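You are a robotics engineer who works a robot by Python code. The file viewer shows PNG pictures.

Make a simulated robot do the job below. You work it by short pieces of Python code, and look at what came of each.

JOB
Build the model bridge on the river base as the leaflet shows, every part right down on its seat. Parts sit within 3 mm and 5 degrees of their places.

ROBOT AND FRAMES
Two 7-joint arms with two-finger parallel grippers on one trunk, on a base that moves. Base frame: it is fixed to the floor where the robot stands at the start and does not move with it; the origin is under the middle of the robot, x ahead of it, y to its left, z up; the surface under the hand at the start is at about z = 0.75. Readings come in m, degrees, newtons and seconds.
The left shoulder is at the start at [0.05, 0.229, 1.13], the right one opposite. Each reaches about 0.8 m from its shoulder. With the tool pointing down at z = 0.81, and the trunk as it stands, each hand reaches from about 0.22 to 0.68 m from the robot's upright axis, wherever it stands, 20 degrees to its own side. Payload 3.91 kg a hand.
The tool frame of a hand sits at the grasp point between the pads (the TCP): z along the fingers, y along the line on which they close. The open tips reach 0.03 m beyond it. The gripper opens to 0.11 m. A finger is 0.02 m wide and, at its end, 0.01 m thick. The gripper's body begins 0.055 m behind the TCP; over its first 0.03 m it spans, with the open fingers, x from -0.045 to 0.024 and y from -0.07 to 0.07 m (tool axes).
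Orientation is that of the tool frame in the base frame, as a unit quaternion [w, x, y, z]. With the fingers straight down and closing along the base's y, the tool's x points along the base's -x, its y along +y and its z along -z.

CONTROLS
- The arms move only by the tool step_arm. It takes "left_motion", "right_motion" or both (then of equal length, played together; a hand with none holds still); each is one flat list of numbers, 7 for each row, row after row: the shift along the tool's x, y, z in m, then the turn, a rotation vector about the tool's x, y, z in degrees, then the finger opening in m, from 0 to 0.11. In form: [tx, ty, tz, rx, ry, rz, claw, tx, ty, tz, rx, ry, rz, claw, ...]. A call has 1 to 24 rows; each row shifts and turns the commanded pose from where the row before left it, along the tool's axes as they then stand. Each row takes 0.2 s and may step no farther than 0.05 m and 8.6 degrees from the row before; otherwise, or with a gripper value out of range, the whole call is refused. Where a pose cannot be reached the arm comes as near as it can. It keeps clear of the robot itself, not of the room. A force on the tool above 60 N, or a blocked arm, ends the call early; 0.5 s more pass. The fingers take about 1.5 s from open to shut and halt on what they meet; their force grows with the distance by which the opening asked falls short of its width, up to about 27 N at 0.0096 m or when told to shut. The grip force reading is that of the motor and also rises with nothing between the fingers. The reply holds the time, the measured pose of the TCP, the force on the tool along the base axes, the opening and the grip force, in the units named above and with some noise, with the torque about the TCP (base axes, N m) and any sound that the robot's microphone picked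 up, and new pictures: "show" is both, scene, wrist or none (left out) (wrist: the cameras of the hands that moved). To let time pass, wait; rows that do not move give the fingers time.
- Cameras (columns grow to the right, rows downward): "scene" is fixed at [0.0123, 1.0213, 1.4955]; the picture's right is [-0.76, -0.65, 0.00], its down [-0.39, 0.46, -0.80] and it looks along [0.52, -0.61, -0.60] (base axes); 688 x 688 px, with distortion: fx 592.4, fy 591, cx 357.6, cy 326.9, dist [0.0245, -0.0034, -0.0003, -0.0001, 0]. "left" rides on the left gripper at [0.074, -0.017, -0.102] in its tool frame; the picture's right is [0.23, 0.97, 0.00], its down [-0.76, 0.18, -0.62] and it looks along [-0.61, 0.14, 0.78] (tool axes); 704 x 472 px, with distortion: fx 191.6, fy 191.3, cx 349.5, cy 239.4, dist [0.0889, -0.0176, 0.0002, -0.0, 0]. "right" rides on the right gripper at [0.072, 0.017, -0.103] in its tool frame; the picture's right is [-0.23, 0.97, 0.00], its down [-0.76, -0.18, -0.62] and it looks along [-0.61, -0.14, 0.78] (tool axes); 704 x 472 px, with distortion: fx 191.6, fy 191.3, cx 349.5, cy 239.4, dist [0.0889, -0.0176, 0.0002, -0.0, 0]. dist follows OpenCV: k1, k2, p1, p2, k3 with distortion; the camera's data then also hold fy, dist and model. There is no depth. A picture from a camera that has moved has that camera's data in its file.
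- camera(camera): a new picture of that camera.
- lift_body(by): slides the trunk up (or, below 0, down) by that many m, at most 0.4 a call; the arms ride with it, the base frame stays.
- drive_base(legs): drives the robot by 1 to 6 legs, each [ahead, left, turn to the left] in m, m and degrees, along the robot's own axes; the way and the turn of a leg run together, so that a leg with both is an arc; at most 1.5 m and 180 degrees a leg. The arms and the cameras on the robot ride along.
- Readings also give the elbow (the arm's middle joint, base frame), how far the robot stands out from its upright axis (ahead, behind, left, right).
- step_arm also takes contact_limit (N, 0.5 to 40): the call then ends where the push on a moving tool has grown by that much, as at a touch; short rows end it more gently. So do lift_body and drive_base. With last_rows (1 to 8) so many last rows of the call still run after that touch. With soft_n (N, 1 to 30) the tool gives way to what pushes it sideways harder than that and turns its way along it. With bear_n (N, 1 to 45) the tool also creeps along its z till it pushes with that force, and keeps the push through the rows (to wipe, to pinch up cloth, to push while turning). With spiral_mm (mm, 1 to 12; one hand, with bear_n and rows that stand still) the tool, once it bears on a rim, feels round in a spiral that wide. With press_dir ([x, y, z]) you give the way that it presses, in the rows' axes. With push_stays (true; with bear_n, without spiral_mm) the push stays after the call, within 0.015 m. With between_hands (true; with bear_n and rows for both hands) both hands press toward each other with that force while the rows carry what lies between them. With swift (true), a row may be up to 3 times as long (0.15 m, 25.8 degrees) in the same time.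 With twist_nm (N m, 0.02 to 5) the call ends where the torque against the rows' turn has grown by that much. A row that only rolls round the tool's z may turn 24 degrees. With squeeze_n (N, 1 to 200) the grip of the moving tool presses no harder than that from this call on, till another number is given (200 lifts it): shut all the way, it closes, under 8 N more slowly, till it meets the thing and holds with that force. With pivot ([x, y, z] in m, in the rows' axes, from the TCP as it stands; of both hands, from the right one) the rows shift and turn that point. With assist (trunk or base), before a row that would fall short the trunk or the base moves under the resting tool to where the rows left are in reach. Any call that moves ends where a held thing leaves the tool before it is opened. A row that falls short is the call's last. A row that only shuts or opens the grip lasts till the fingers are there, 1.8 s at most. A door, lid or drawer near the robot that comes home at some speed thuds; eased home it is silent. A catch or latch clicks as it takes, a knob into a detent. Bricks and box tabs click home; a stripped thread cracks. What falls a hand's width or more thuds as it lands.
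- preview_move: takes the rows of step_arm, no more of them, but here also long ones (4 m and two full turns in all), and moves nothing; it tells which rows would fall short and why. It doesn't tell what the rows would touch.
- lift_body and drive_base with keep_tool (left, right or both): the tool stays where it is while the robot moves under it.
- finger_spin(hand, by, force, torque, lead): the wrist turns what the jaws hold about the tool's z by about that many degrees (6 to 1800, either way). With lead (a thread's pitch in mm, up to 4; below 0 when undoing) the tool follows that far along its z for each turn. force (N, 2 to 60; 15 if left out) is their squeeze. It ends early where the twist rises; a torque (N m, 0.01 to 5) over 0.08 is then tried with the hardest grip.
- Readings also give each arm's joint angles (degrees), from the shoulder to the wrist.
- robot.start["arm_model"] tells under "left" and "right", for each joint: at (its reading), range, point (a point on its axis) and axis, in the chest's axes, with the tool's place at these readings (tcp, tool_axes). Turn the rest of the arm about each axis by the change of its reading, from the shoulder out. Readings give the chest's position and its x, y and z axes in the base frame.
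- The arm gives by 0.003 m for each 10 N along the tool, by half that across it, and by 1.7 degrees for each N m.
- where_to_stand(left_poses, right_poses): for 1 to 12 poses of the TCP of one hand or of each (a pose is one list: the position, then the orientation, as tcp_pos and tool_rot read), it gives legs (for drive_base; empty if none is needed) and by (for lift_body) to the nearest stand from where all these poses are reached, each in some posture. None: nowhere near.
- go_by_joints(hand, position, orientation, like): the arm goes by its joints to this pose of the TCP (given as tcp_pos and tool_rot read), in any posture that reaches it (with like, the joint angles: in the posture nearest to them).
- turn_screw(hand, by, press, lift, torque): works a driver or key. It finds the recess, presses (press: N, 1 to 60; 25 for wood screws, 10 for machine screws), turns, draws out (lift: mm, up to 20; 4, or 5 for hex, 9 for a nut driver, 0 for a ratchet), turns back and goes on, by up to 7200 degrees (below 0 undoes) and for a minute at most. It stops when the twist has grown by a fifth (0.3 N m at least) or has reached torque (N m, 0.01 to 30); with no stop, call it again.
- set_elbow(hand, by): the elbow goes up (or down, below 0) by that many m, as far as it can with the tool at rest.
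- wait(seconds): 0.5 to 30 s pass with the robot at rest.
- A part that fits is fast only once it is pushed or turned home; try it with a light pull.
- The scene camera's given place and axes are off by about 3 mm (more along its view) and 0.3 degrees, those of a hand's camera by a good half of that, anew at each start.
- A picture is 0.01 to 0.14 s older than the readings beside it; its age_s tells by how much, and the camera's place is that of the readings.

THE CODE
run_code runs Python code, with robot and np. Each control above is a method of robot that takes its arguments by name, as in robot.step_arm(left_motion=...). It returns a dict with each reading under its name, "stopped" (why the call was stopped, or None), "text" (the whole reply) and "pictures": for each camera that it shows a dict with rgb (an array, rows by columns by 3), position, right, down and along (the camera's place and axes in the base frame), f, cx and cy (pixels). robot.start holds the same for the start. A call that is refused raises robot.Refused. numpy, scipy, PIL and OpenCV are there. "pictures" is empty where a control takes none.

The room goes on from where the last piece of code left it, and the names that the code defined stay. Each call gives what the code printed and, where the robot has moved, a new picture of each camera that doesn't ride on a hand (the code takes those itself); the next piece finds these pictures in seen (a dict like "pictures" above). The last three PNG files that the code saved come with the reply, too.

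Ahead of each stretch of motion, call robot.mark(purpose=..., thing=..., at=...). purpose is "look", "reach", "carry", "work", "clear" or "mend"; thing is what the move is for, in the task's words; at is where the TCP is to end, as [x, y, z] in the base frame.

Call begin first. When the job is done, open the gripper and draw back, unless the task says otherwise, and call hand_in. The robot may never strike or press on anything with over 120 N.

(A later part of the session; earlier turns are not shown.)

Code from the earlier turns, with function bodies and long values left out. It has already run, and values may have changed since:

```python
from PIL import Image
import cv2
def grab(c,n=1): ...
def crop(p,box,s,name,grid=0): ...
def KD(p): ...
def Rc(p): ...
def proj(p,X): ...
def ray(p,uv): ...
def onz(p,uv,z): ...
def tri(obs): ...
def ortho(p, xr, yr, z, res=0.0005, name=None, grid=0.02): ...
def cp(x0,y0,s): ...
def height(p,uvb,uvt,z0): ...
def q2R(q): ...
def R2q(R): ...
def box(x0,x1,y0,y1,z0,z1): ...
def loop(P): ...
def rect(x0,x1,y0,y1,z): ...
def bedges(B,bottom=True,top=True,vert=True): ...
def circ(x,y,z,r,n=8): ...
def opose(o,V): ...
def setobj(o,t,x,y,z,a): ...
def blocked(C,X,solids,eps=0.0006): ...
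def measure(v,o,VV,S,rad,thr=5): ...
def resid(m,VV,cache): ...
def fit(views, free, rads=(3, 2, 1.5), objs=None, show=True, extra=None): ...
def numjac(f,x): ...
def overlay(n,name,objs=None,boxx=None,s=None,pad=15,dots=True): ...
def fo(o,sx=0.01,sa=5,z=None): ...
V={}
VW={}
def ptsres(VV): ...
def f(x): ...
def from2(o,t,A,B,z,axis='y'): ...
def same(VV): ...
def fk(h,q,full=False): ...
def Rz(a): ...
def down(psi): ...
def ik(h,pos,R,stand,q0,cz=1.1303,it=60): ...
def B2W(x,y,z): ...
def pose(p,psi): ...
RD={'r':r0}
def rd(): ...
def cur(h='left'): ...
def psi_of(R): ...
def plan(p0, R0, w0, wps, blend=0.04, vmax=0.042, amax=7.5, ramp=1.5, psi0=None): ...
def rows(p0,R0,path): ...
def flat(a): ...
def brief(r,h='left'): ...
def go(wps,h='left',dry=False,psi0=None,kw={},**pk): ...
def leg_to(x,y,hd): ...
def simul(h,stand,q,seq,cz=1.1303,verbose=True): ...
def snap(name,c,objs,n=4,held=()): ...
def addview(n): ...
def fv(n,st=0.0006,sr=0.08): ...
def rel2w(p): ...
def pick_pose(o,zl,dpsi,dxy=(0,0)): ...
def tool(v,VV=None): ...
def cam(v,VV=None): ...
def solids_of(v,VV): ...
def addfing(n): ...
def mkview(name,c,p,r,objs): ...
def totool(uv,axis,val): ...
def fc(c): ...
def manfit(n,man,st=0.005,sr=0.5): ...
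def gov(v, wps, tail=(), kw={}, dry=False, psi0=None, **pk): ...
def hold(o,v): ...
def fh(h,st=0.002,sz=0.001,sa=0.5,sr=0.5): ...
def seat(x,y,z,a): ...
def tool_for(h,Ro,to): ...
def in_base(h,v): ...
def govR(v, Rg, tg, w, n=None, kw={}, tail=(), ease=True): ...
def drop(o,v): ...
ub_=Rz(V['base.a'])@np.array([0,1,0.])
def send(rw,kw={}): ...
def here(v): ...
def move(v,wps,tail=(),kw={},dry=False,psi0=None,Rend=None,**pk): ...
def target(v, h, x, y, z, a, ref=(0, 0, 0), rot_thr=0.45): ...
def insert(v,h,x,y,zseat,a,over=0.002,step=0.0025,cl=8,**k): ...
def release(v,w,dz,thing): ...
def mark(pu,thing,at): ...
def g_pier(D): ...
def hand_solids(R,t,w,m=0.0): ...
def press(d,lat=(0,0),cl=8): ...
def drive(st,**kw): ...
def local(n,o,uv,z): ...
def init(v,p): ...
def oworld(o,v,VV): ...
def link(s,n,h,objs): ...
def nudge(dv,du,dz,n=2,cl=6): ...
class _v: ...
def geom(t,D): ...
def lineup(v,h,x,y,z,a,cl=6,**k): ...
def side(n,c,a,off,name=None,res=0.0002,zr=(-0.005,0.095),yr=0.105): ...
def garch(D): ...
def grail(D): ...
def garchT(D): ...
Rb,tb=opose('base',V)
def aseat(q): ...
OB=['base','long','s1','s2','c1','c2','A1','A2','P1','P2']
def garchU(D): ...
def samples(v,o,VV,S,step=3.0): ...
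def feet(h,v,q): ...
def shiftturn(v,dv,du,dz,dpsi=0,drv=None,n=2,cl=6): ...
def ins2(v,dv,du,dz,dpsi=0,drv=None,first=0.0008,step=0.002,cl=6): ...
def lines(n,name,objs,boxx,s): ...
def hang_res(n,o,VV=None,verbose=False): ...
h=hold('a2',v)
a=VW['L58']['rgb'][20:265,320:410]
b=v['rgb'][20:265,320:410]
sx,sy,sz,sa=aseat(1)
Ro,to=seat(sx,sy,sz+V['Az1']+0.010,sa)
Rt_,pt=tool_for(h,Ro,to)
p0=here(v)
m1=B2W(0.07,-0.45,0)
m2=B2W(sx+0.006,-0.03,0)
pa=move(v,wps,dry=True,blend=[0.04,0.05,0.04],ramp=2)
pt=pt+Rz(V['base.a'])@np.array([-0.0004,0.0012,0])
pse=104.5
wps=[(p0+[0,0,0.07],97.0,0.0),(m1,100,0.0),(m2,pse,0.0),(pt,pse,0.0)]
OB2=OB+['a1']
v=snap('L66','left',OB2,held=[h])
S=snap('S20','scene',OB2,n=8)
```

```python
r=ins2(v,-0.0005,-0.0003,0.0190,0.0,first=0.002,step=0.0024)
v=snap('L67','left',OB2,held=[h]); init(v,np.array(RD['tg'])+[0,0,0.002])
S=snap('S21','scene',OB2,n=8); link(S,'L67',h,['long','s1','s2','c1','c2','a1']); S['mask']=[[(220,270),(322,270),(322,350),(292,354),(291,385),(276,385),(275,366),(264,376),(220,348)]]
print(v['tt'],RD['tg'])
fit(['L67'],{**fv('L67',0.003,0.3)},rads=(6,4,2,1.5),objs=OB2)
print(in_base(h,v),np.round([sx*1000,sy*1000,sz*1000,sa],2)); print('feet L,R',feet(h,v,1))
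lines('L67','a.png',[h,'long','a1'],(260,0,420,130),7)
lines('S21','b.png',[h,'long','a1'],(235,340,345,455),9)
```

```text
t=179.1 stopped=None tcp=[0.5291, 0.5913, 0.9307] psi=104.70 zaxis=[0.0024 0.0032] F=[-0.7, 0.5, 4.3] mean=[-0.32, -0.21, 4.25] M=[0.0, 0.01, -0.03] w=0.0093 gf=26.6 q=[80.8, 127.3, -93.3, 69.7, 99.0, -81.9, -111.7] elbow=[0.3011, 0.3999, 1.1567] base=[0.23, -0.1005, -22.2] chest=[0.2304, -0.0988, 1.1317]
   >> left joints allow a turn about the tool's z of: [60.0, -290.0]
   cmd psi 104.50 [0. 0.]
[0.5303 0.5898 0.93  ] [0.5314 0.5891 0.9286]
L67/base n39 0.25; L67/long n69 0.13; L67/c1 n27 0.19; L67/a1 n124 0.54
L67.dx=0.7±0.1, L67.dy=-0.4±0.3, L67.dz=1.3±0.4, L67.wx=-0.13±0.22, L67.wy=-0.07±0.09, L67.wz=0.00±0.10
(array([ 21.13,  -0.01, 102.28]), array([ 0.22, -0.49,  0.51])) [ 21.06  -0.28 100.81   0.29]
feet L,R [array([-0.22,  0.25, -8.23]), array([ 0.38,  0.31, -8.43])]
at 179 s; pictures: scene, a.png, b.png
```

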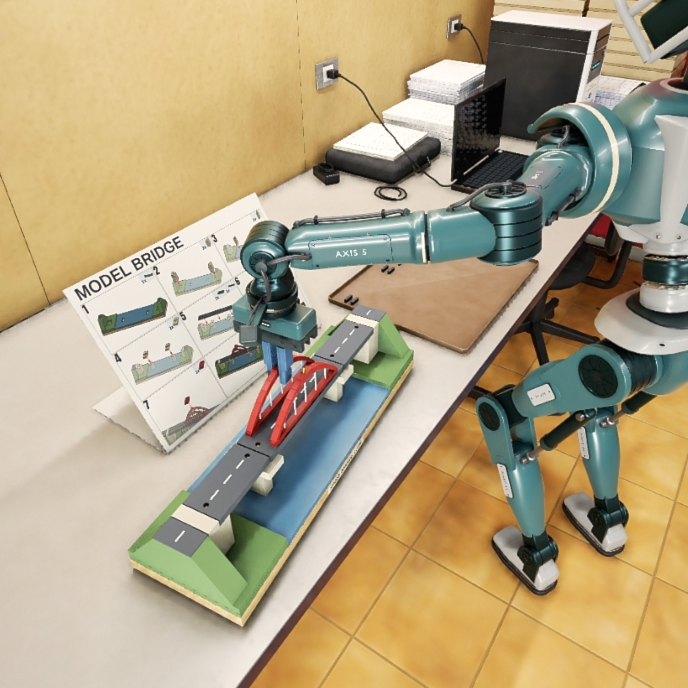

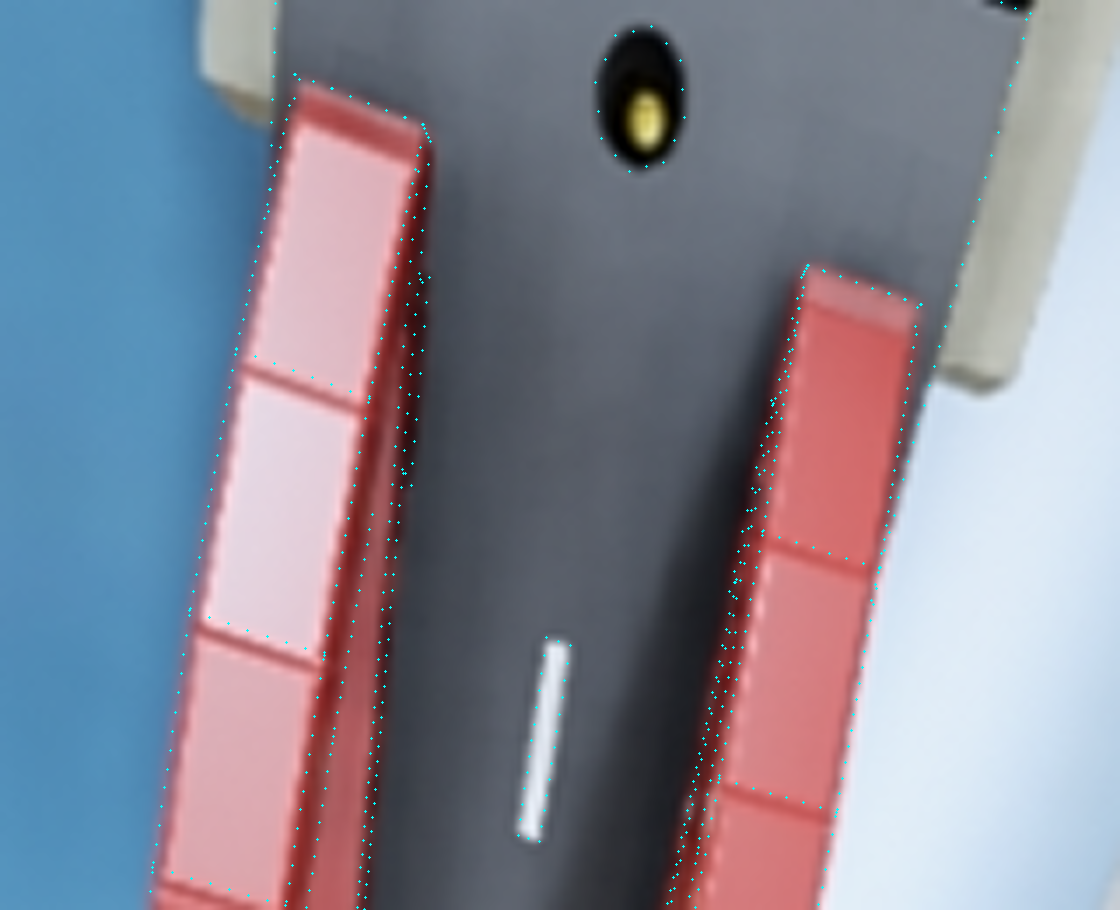

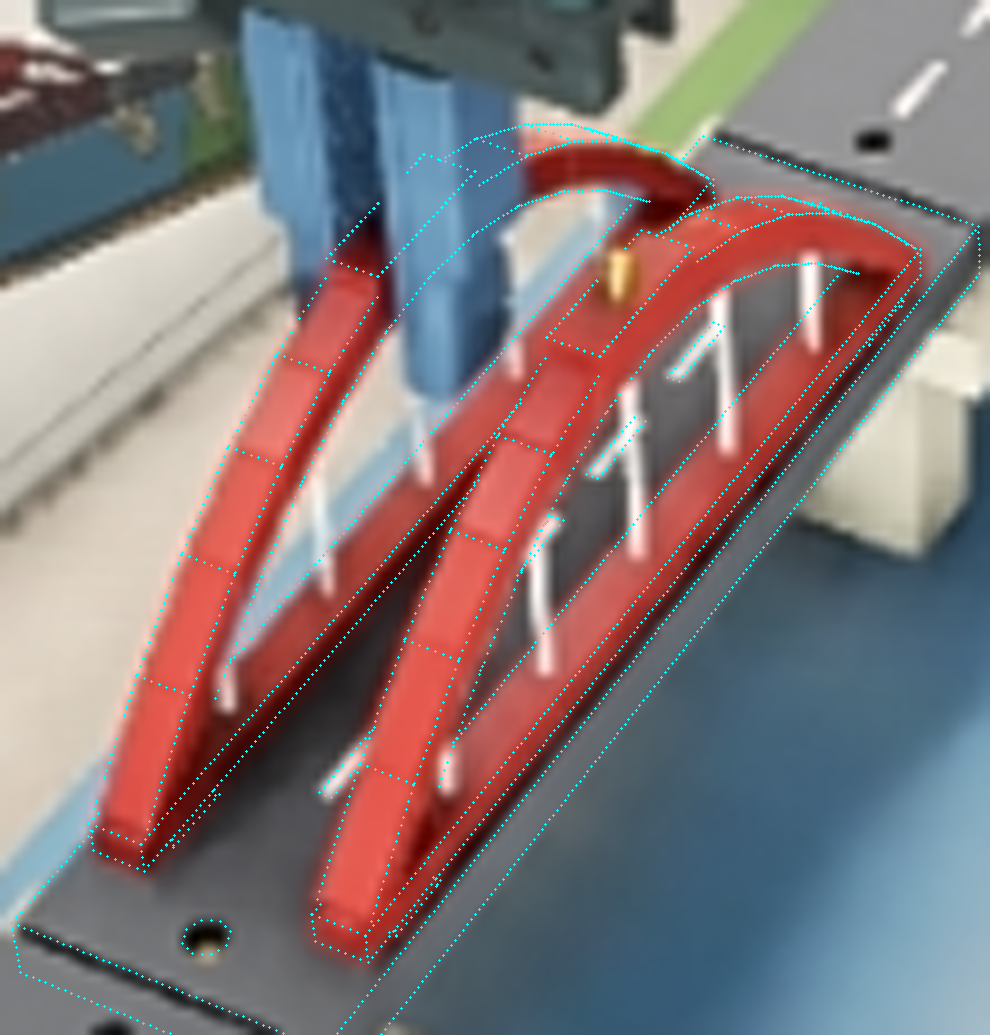

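```python
drop('a2',v); p0=here(v)
r=release(v,0.022,0.057,'second arch')
OB3=OB+['a1','a2']
v=snap('L68','left',OB3); init(v,p0+[0,0,0.0555])
S=snap('S22','scene',OB3,n=8)
fit(['L68'],{**fv('L68',0.003,0.3)},rads=(5,3,2,1.5),objs=OB)
fit(['L68','S22'],{**fv('L68',0.002,0.3),**fo('a2',0.001,0.4,0.002),'a2.r':0.3,'a2.p':0.5},rads=(2,1.5,1.5))
print('a1',in_base('a1',v),'a2',in_base('a2',v)); print('feet L,R',feet('a2',v,1))
overlay('L68','a.png',['a1','a2','long'],dots=True)
overlay('S22','b.png',['a1','long'],boxx=(235,335,350,460),s=8,dots=False)
pg,ps=pick_pose('br',0.032,90); print(pg,ps,V['br.z'],here(v))
```

```text
t=181.0 stopped=None tcp=[0.5301, 0.5895, 0.9858] psi=104.70 zaxis=[0.0024 0.0032] F=[0.3, 0.4, -0.1] mean=None M=[-0.03, 0.0, -0.01] w=0.0226 gf=0.0 q=[75.9, 128.2, -83.2, 69.2, 99.6, -88.9, -111.9] elbow=[0.3021, 0.395, 1.1764] base=[0.23, -0.1005, -22.2] chest=[0.2306, -0.0984, 1.1317]
   >> left joints allow a turn about the tool's z of: [60.0, -290.0]
   cmd psi 104.50 [0. 0.]
L68/base n64 0.16; L68/long n85 0.29; L68/s1 n30 0.37; L68/s2 n3 0.52; L68/c1 n34 0.32; L68/c2 n12 0.23
L68.dx=0.5±0.4, L68.dy=-1.5±0.5, L68.dz=2.1±0.5, L68.wx=0.05±0.17, L68.wy=-0.02±0.15, L68.wz=0.09±0.09
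L68/base n64 0.18; L68/long n87 0.27; L68/s1 n30 0.60; L68/s2 n3 0.52; L68/c1 n34 0.23; L68/c2 n12 0.22; L68/a1 n96 0.54; L68/a2 n88 0.19; S22/base n391 0.17; S22/long n103 0.16; S22/s1 n134 0.21; S22/s2 n73 0.16; S22/c1 n24 0.22; S22/c2 n11 0.09; S22/A1 n35 0.16; S22/A2 n45 0.25; S22/P1 n9 0.06; S22/P2 n9 0.39; S22/a1 n118 0.15; S22/a2 n97 0.13
L68.dx=0.5±0.2, L68.dy=-1.5±0.3, L68.dz=1.9±0.4, L68.wx=0.03±0.13, L68.wy=-0.02±0.10, L68.wz=0.11±0.08, a2.x=531.0±0.3, a2.y=588.6±0.3, a2.a=14.67±0.16, a2.z=853.6±0.4, a2.r=0.09±0.24, a2.p=0.33±0.26
a1 (array([-21.09,  -0.33, 101.65]), array([0.15, 0.11, 0.16])) a2 (array([ 20.7 ,  -0.02, 101.6 ]), array([0.09, 0.33, 0.5 ]))
feet L,R [array([-0.64,  0.24, -9.1 ]), array([-0.07,  0.29, -8.94])]
a.png box (277, 0, 402, 253) s 3
b.png box (235, 335, 350, 460) s 8
[ 0.8875 -0.0464  0.7844] 63.27491253805506 0.7523536124498226 [0.5311 0.5894 0.9866]
at 181 s; pictures: scene, a.png, b.png
```

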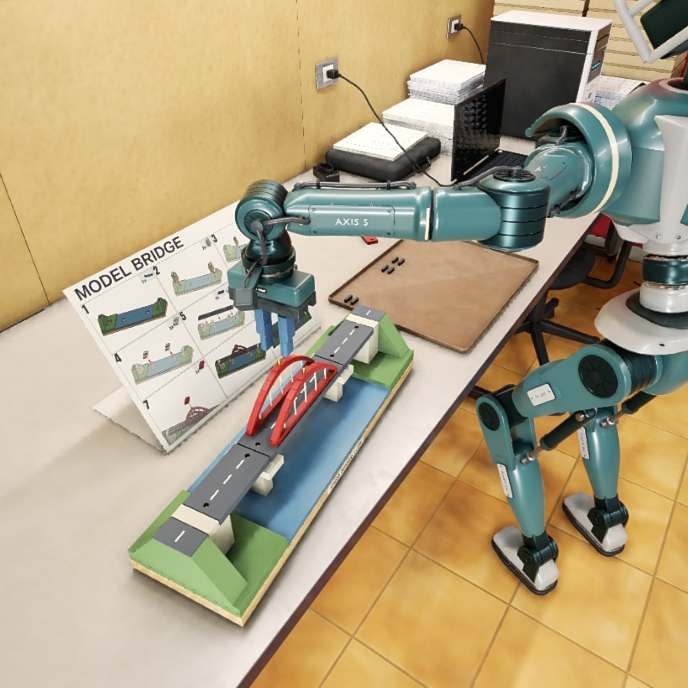

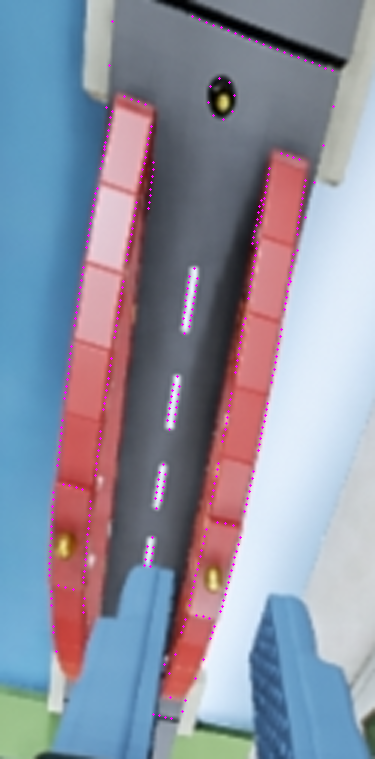

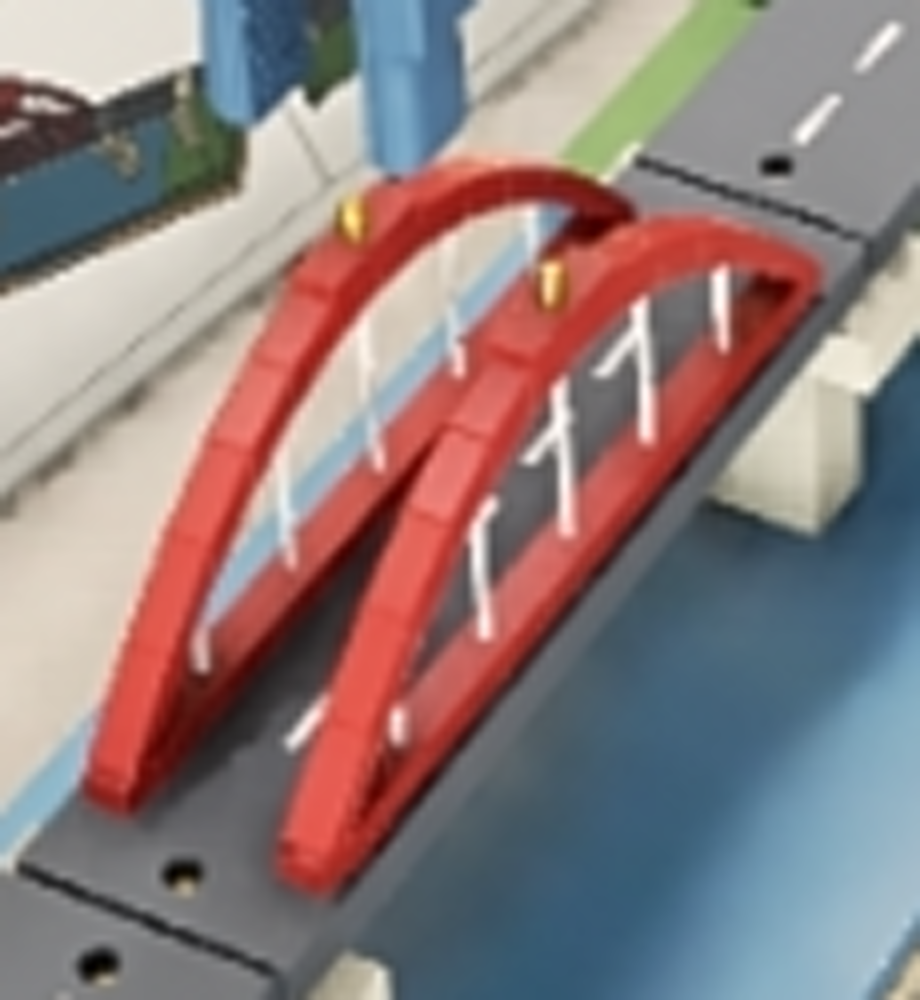

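```python
ph=pg+[0,0,0.035]; p0=here(v)
m1=B2W(0.06,-0.15,0); m1[2]=0.985
wps=[(m1,97,0.035),(np.array([pg[0]-0.02,pg[1]+0.04,0.87]),ps+1,0.076),(ph,ps,0.076)]
pa=move(v,wps,dry=True,blend=0.05)
for p,R,w in pa: print(np.round(p,3),np.round(Rb.T@(p-tb),3),round(psi_of(R),1),round(w,3))
simul('left',(0.230,-0.1005,-22.2),np.array(rd()['left_joint angles']),[('m1',m1,97),('h',ph,ps),('g',pg,ps)])
```

```text
20 rows; every row is in reach
[0.538 0.577 0.986] [ 0.024 -0.012  0.234] 103.8 0.023
[0.557 0.542 0.986] [ 0.035 -0.052  0.234] 101.9 0.027
[0.577 0.506 0.986] [ 0.045 -0.091  0.234] 99.9 0.03
[0.596 0.47  0.984] [ 0.055 -0.131  0.232] 97.9 0.033
[0.616 0.435 0.98 ] [ 0.066 -0.17   0.228] 95.7 0.037
[0.636 0.4   0.972] [ 0.076 -0.208  0.22 ] 93.2 0.04
[0.656 0.365 0.963] [ 0.087 -0.247  0.211] 90.8 0.043
[0.675 0.331 0.954] [ 0.098 -0.285  0.202] 88.3 0.046
[0.695 0.296 0.946] [ 0.108 -0.324  0.194] 85.8 0.049
[0.715 0.262 0.937] [ 0.119 -0.362  0.185] 83.4 0.052
[0.735 0.227 0.928] [ 0.129 -0.4    0.176] 80.9 0.055
[0.754 0.192 0.92 ] [ 0.14  -0.439  0.168] 78.4 0.058
[0.774 0.158 0.911] [ 0.151 -0.477  0.159] 76.0 0.061
[0.794 0.123 0.902] [ 0.161 -0.516  0.15 ] 73.5 0.064
[0.813 0.089 0.894] [ 0.172 -0.554  0.142] 71.0 0.068
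[0.833 0.054 0.885] [ 0.183 -0.592  0.133] 68.6 0.071
[0.853 0.019 0.876] [ 0.193 -0.631  0.124] 66.2 0.074
[ 0.87  -0.013  0.858] [ 0.203 -0.666  0.106] 64.3 0.076
[ 0.883 -0.038  0.83 ] [ 0.209 -0.694  0.078] 63.5 0.076
[ 0.887 -0.046  0.819] [ 0.211 -0.703  0.067] 63.3 0.076
m1       q=[ 74. 127. -78.  96.  99. -88. -90.] err=0.0 elbow=[0.31 0.39 1.18]
h        q=[ 73.  35. -80.  57.  78. -82. -73.] err=0.0 elbow=[0.66 0.14 1.05]
g        q=[ 70.  33. -81.  53.  78. -78. -75.] err=0.0 elbow=[0.66 0.14 1.04]
at 181 s; pictures: scene
```

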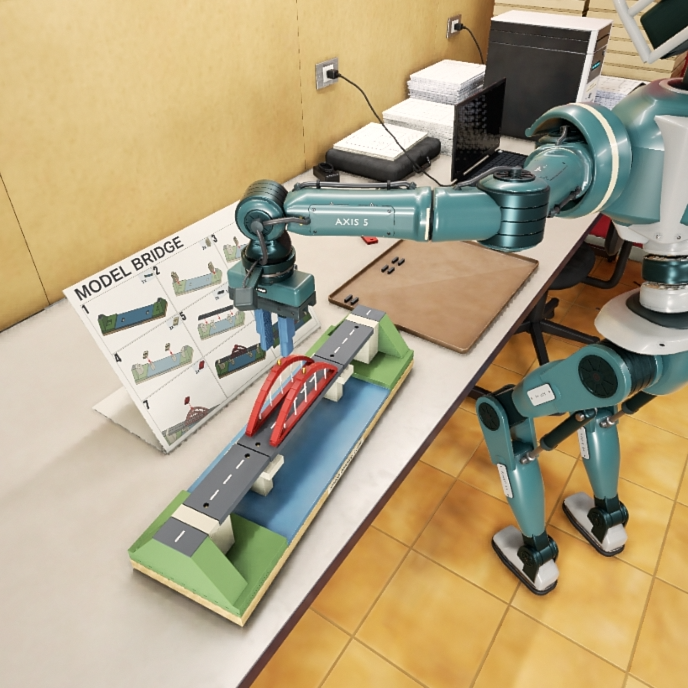

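```python
mark('reach','brace',pg)
r=move(v,wps,blend=0.05)
v=snap('L69','left',['br']); init(v,ph)
print(v['tt'])
lines('L69','c.png',['br'],(280,130,430,260),7)
fit(['L69'],{**fv('L69',0.003,0.3)},rads=(6,4,2,1.5))
print(here(v),psi_of(tool(v)[0]))
lines('L69','a.png',['br'],(280,130,430,260),7)
Image.fromarray(cv2.resize(v['rgb'],None,fx=2,fy=2,interpolation=cv2.INTER_CUBIC)).save('b.png')
```

```text
t=185.7 stopped=None tcp=[0.8864, -0.0434, 0.8197] psi=63.09 zaxis=[-0.0013 -0.0055] F=[0.3, 0.5, 1.1] mean=None M=[0.01, 0.01, -0.05] w=0.0758 gf=0.1 q=[71.4, 34.5, -77.8, 56.8, 76.6, -82.6, -73.4] elbow=[0.6569, 0.1485, 1.049] base=[0.23, -0.1005, -22.2] chest=[0.2296, -0.0981, 1.1319]
   >> left joints allow a turn about the tool's z of: [100.0, -250.0]
   cmd psi 63.27 [0. 0.]
[ 0.8875 -0.0444  0.8193]
L69/br n94 0.14
L69.dx=-1.1±0.4, L69.dy=-0.5±0.4, L69.dz=1.1±0.8, L69.wx=-0.08±0.29, L69.wy=0.03±0.29, L69.wz=-0.06±0.23
[ 0.8864 -0.0449  0.8204] 63.10325948724835
at 186 s; pictures: scene, c.png, a.png, b.png
```

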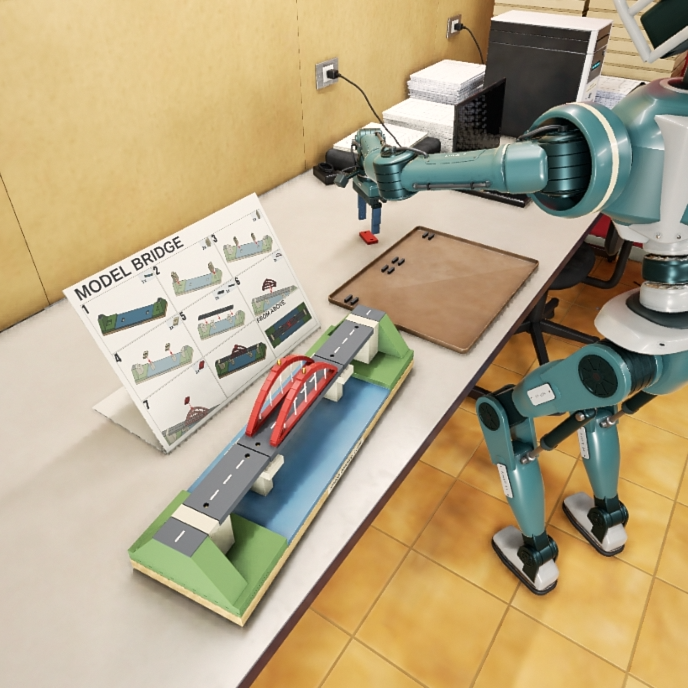

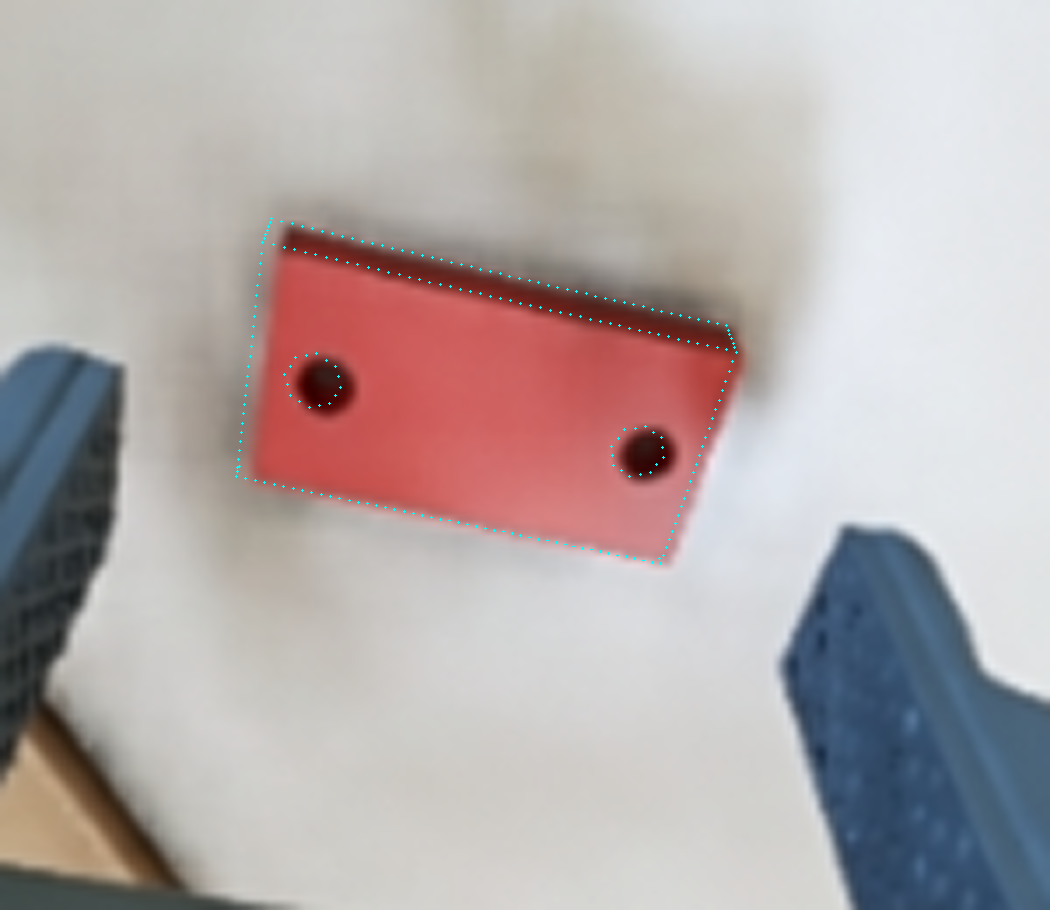

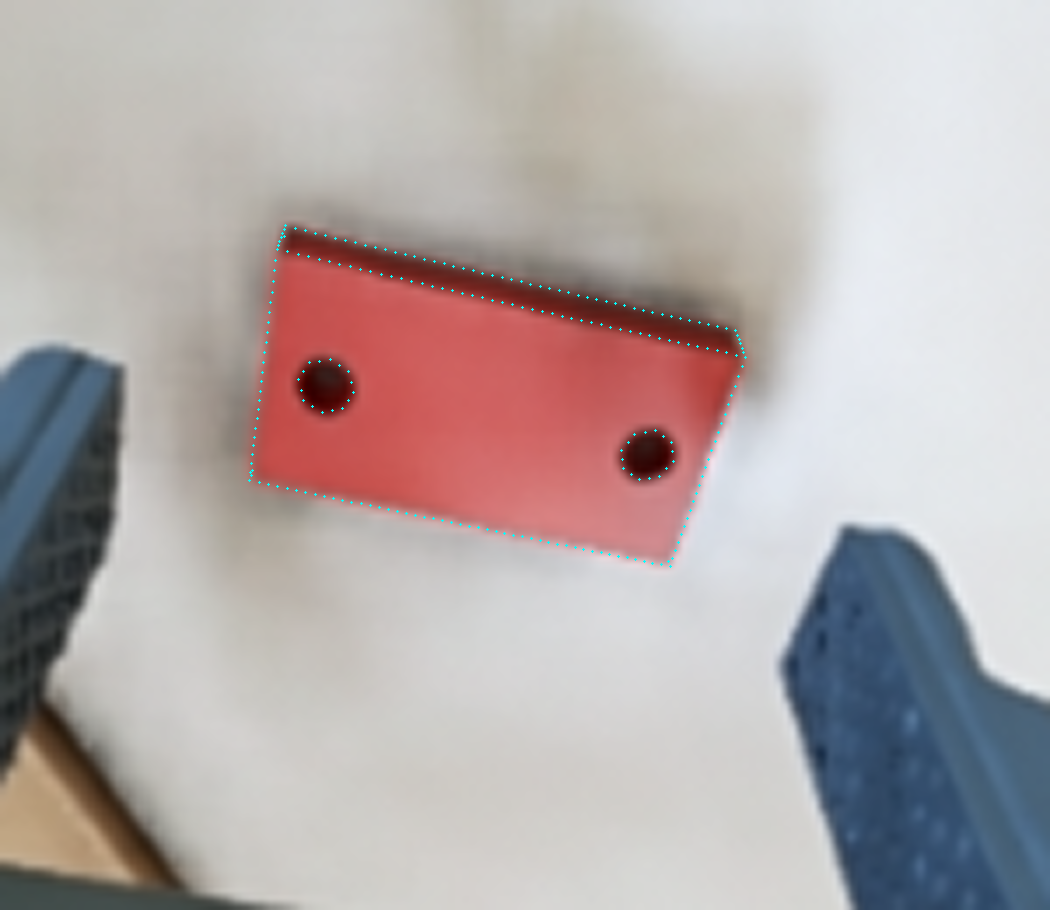

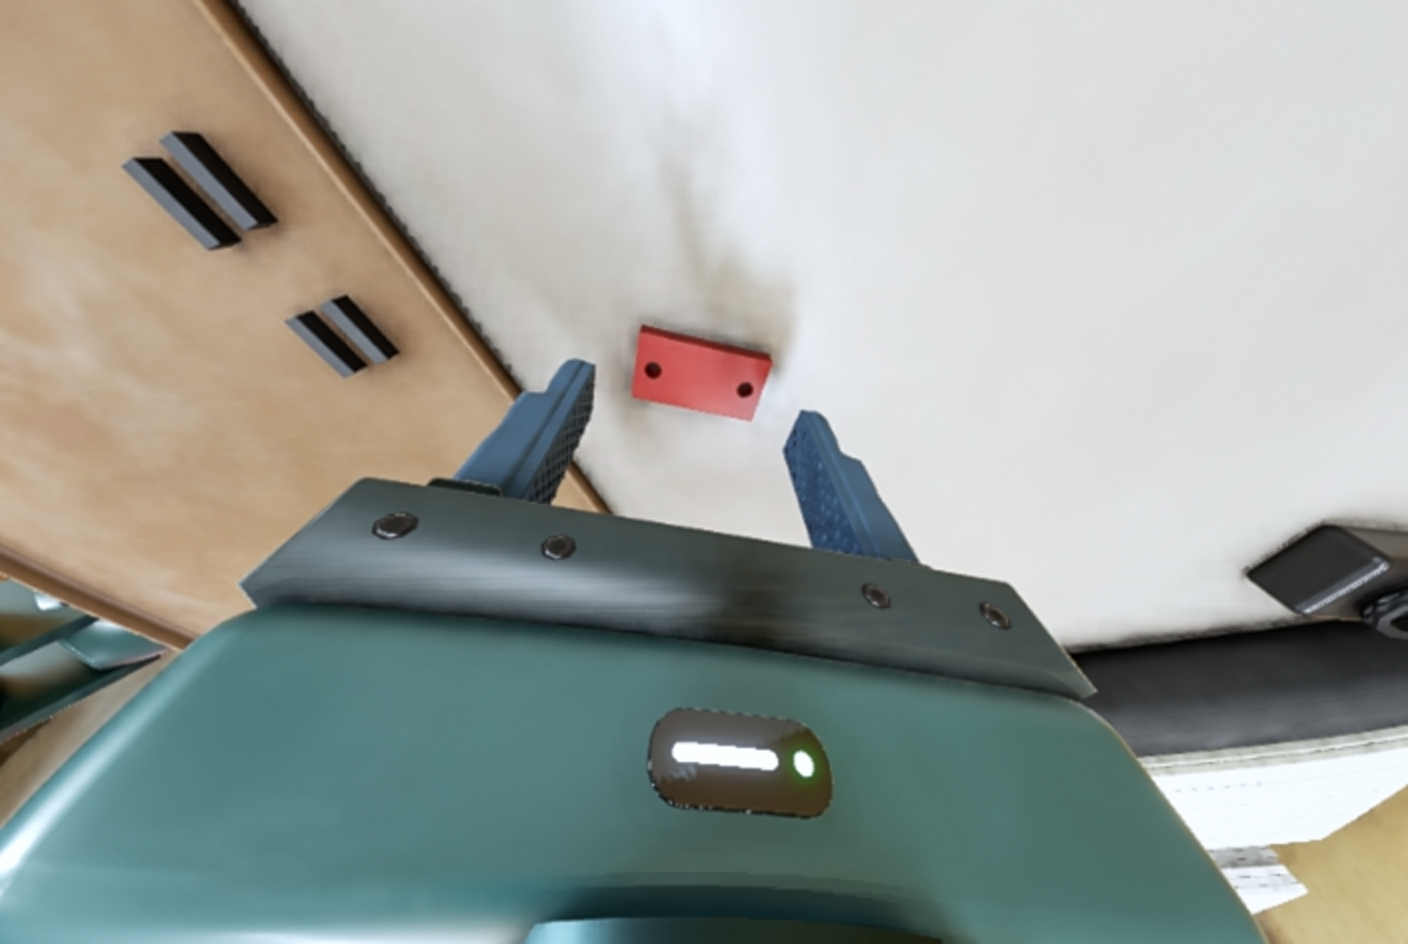

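```python
S=snap('S23','scene',OB3,n=12)
r=move(v,[(pg+[0,0,0.0002],ps+0.1,0.072)],tail=[0.0],vmax=0.02)
v=snap('L70','left',['br']); init(v,pg)
print(v['tt'])
h=hold('br',v)
fit(['L70'],fh(h,0.002,0.001,0.5,0.5),rads=(5,3,2,1.5))
lines('L70','a.png',[h],(280,150,430,270),7)
```

```text
t=187.8 stopped=None tcp=[0.8864, -0.0453, 0.7833] psi=63.60 zaxis=[ 0.0025 -0.0079] F=[-0.6, -0.6, -0.5] mean=None M=[0.01, -0.01, -0.02] w=0.0569 gf=27.0 q=[68.3, 31.9, -77.8, 52.1, 75.3, -78.8, -74.9] elbow=[0.6522, 0.1383, 1.0346] base=[0.23, -0.1005, -22.2] chest=[0.2296, -0.0981, 1.1319]
   >> left joints allow a turn about the tool's z of: [90.0, -250.0]
   cmd psi 63.37 [0. 0.]
[ 0.8881 -0.0462  0.7837]
L70/hbr n111 0.16
hbr.x=0.6±0.3, hbr.y=0.0±0.2, hbr.z=32.2±0.5, hbr.a=90.31±0.31, hbr.r=180.28±0.44, hbr.p=-0.23±0.45
at 188 s; pictures: scene, a.png
```

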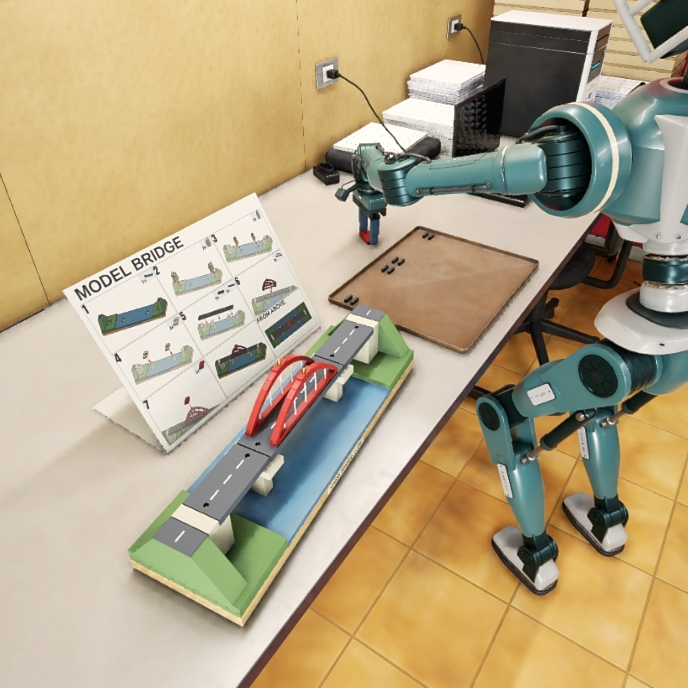

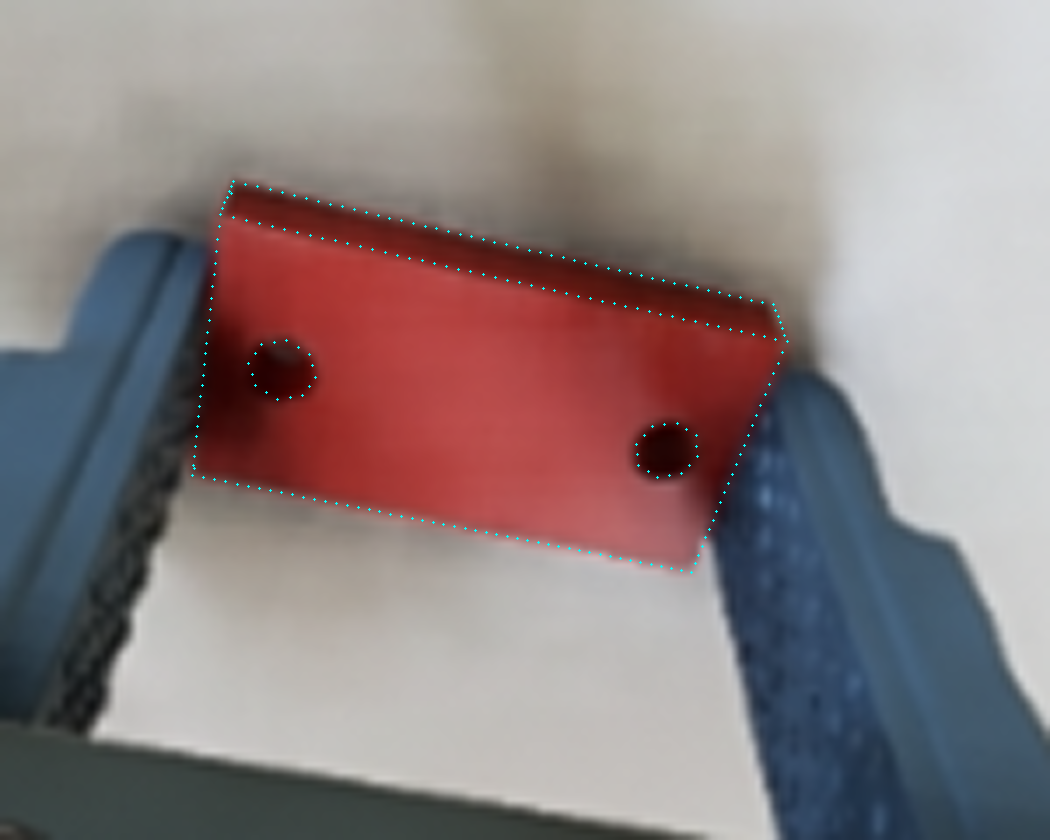

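```python
fr={**fo('a1',0.001,0.3,0.001),'a1.r':(0.15,0.1),'a1.p':(0,0.3),**fo('a2',0.001,0.3,0.001),'a2.r':(0.15,0.1),'a2.p':(0,0.3)}
for n in ('L66','L67','L68'): fr.update(fv(n,0.002,0.3))
fit(['L66','L67','L68','S22','S23'],fr,rads=(1.5,1.5),objs=OB3)
print('a1',in_base('a1',v),'a2',in_base('a2',v))
def pins(z=0.0):
    return [Rb.T@(opose(o,V)[0]@np.array([0,0,V['Acz']+z])+opose(o,V)[1]-tb) for o in ('a1','a2')]
P=pins(); print(np.round(np.array(P)*1000,2))
bc=(P[0]+P[1])/2; ba=np.degrees(np.arctan2(P[1][1]-P[0][1],P[1][0]-P[0][0])); print(bc,ba)
# pins in the pictures
ims=[]
for n in ('L68','L66'):
    for o in ('a1','a2' if n=='L68' else 'ha2'):
        R,t=oworld(o,VW[n],V); p=cam(VW[n]); c=proj(p,(R@[0,0,V['Acz']+0.003]+t)[None])[0]; x0,y0=int(c[0])-14,int(c[1])-14; s=12
        im=cv2.resize(VW[n]['rgb'][y0:y0+28,x0:x0+28],None,fx=s,fy=s,interpolation=cv2.INTER_CUBIC).copy()
        an=np.linspace(0,2*np.pi,16,endpoint=False)
        for z,rr in ((0,0.003),(0.0085,0.001)):
            X=np.c_[rr*np.cos(an),rr*np.sin(an),np.full(16,V['Acz']+z)]@R.T+t
            for a,b in proj(p,X): cv2.circle(im,(int((a-x0+.5)*s),int((b-y0+.5)*s)),1,(0,255,255),-1)
        ims.append(im)
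Image.fromarray(np.concatenate(ims,1)).save('a.png')
Ro,to=seat(bc[0],bc[1],bc[2]+0.020,0.3); Rt_,pt=tool_for(h,Ro,to); print(pt,psi_of(Rt_),Rt_[:2,2])
p0=here(v); pse=psi_of(Rt_)
m1=B2W(0.085,-0.30,0); m1[2]=0.975
m2=B2W(0.004,-0.035,0); m2[2]=1.003
wps=[(p0+[0,0,0.06],ps+0.1,0.0),(m1,90,0.0),(m2,pse,0.0),(pt,pse,0.0)]
pa=move(v,wps,dry=True,blend=[0.035,0.06,0.04],ramp=2)
for p,R,w in pa: print(np.round(p,3),np.round(Rb.T@(p-tb),3),round(psi_of(R),1),round(w,3))
```

```text
L66/base n39 0.24; L66/long n77 0.10; L66/s1 n4 0.66; L66/c1 n29 0.15; L66/a1 n120 0.42; L67/base n39 0.23; L67/long n69 0.13; L67/c1 n26 0.14; L67/a1 n114 0.44; L68/base n64 0.19; L68/long n87 0.26; L68/s1 n30 0.65; L68/s2 n3 0.50; L68/c1 n35 0.19; L68/c2 n12 0.21; L68/a1 n96 0.58; L68/a2 n87 0.17; S22/base n391 0.17; S22/long n103 0.16; S22/s1 n134 0.21; S22/s2 n73 0.16; S22/c1 n24 0.22; S22/c2 n11 0.09; S22/A1 n35 0.16; S22/A2 n45 0.25; S22/P1 n9 0.06; S22/P2 n9 0.39; S22/a1 n117 0.17; S22/a2 n97 0.14; S23/base n409 0.17; S23/long n103 0.18; S23/s1 n133 0.19; S23/s2 n73 0.17; S23/c1 n21 0.16; S23/c2 n11 0.09; S23/A1 n35 0.15; S23/A2 n45 0.28; S23/P1 n9 0.06; S23/P2 n9 0.40; S23/a1 n117 0.16; S23/a2 n103 0.13
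a1.x=490.7±0.2, a1.y=578.1±0.1, a1.a=14.48±0.09, a1.z=853.4±0.2, a1.r=0.15±0.09, a1.p=0.04±0.17, a2.x=531.1±0.3, a2.y=588.6±0.3, a2.a=14.69±0.13, a2.z=853.5±0.4, a2.r=0.15±0.10, a2.p=0.28±0.19, L66.dx=0.4±0.2, L66.dy=-0.0±0.4, L66.dz=1.0±0.5, L66.wx=-0.04±0.21, L66.wy=-0.00±0.11, L66.wz=0.26±0.09, L67.dx=0.8±0.2, L67.dy=-0.4±0.3, L67.dz=1.2±0.5, L67.wx=-0.11±0.22, L67.wy=-0.05±0.12, L67.wz=0.01±0.10, L68.dx=0.5±0.3, L68.dy=-1.5±0.3, L68.dz=1.9±0.4, L68.wx=0.02±0.13, L68.wy=-0.03±0.11, L68.wz=0.12±0.08
a1 (array([-20.99,  -0.36, 101.42]), array([0.15, 0.04, 0.31])) a2 (array([ 20.74,  -0.06, 101.52]), array([0.15, 0.28, 0.52]))
[[-20.94  -0.55 176.24]
 [ 21.1   -0.26 176.34]]
[ 0.0001 -0.0004  0.1763] 0.400906880225306
[0.5111 0.5828 0.9805] 104.78080099738827 [ 0.005  -0.0037]
22 rows; every row is in reach
[ 0.887 -0.046  0.794] [ 0.211 -0.703  0.042] 63.4 0.0
[ 0.887 -0.045  0.825] [ 0.211 -0.702  0.073] 63.4 0.0
[ 0.873 -0.022  0.853] [ 0.203 -0.676  0.101] 65.1 0.0
[0.853 0.011 0.865] [ 0.191 -0.639  0.113] 67.6 0.0
[0.832 0.044 0.877] [ 0.179 -0.602  0.125] 70.0 0.0
[0.812 0.077 0.889] [ 0.168 -0.565  0.137] 72.5 0.0
[0.792 0.11  0.901] [ 0.156 -0.528  0.149] 74.9 0.0
[0.772 0.143 0.913] [ 0.145 -0.491  0.161] 77.4 0.0
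[0.751 0.176 0.925] [ 0.133 -0.454  0.173] 79.8 0.0
[0.731 0.209 0.937] [ 0.122 -0.417  0.185] 82.2 0.0
[0.711 0.242 0.949] [ 0.11  -0.381  0.197] 84.7 0.0
[0.691 0.275 0.961] [ 0.099 -0.344  0.209] 87.1 0.0
[0.67  0.308 0.971] [ 0.087 -0.306  0.219] 89.5 0.0
[0.649 0.342 0.978] [ 0.075 -0.268  0.226] 91.8 0.0
[0.629 0.377 0.982] [ 0.063 -0.229  0.23 ] 93.9 0.0
[0.608 0.411 0.987] [ 0.052 -0.191  0.235] 96.1 0.0
[0.587 0.446 0.991] [ 0.04  -0.152  0.239] 98.2 0.0
[0.566 0.48  0.995] [ 0.028 -0.114  0.243] 100.4 0.0
[0.545 0.515 0.999] [ 0.016 -0.075  0.247] 102.5 0.0
[0.525 0.55  0.999] [ 0.005 -0.036  0.247] 104.4 0.0
[0.514 0.575 0.986] [ 0.001 -0.009  0.234] 104.8 0.0
[0.511 0.583 0.981] [-0.    -0.001  0.229] 104.8 0.0
at 188 s; pictures: scene, a.png
```

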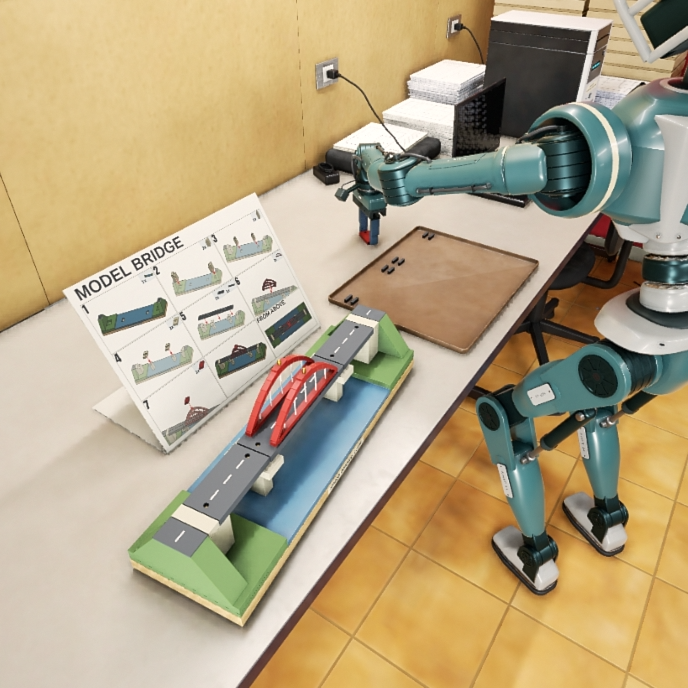

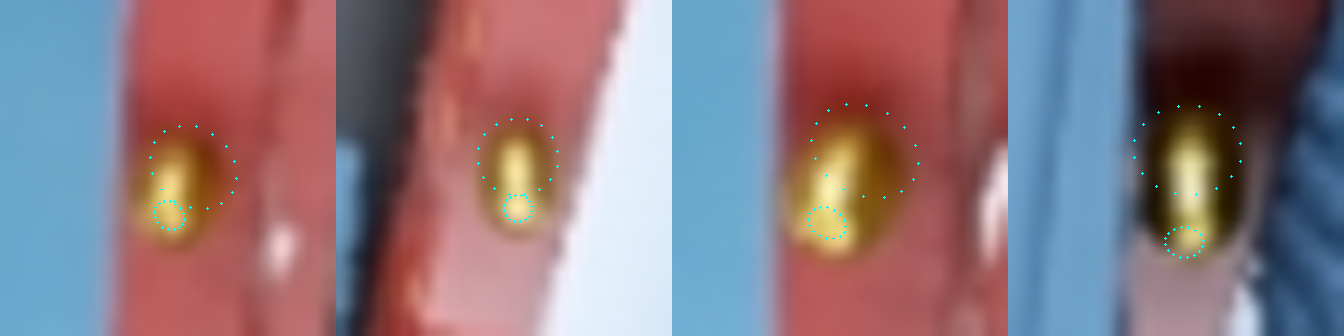

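```python
pt=pt+Rz(V['base.a'])@np.array([0,0.0008,0]); pse=104.6
wps=[(p0+[0,0,0.06],ps+0.1,0.0),(m1,90,0.0),(m2,pse,0.0),(pt,pse,0.0)]
mark('carry','brace',pt-[0,0,0.020])
r=move(v,wps,blend=[0.035,0.06,0.04],ramp=2)
v=snap('L71','left',OB3,held=[h]); init(v,pt-0.001*ub_)
S=snap('S24','scene',OB3,n=8)
print(v['tt'])
fit(['L71'],{**fv('L71',0.003,0.3)},rads=(6,4,2,1.5),objs=OB3)
fit(['L71'],fh(h,0.0005,0.0005,0.3,0.4),rads=(3,2,1.5),objs=[h])
def holes(h,v):
    R,t=oworld(h,v,V); P=pins()
    return [np.round((Rb.T@(R@np.array([s*V['rhx'],0,0])+t-tb)-p)*1000,2) for s,p in zip((-1,1),P)]
print(here(v),psi_of(tool(v)[0])); print(in_base(h,v),np.round(bc*1000,2),ba); print('holes near,far',holes(h,v))
lines('L71','a.png',[h,'long','a1','a2'],(290,0,470,150),6)
lines('L71','b.png',[h,'long','a1','a2'],(270,130,440,270),7)
Image.fromarray(cv2.resize(S['rgb'][320:450,230:360],None,fx=8,fy=8,interpolation=cv2.INTER_CUBIC)).save('c.png')
```

```text
t=192.7 stopped=None tcp=[0.5096, 0.584, 0.977] psi=104.54 zaxis=[ 0.0019 -0.004 ] F=[0.8, 0.2, 0.4] mean=None M=[0.02, -0.04, 0.02] w=0.0569 gf=27.2 q=[78.1, 131.7, -85.2, 73.4, 98.9, -88.4, -111.5] elbow=[0.2822, 0.3923, 1.1738] base=[0.23, -0.1005, -22.2] chest=[0.2296, -0.0981, 1.1318]
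   >> left joints allow a turn about the tool's z of: [60.0, -290.0]
   cmd psi 104.60 [0. 0.]
[0.5116 0.5822 0.9782]
L71/base n54 0.25; L71/long n109 0.26; L71/s1 n32 0.54; L71/s2 n16 0.56; L71/c1 n37 0.16; L71/c2 n13 0.21; L71/a1 n77 0.37; L71/a2 n74 0.20
L71.dx=0.7±0.2, L71.dy=-0.2±0.4, L71.dz=0.4±0.3, L71.wx=0.14±0.14, L71.wy=-0.09±0.10, L71.wz=0.09±0.07
L71/hbr n110 0.25
hbr.x=0.7±0.2, hbr.y=0.1±0.2, hbr.z=32.1±0.4, hbr.a=90.38±0.24, hbr.r=180.27±0.38, hbr.p=-0.19±0.37
[0.5124 0.582  0.9786] 104.90757300451249
(array([  1.05,  -1.24, 194.48]), array([0.07, 0.15, 0.36])) [  0.08  -0.41 176.29] 0.400906880225306
holes near,far [array([ 0.93, -0.81, 18.29]), array([ 1.02, -0.85, 18.08])]
at 193 s; pictures: scene, a.png, b.png, c.png
```

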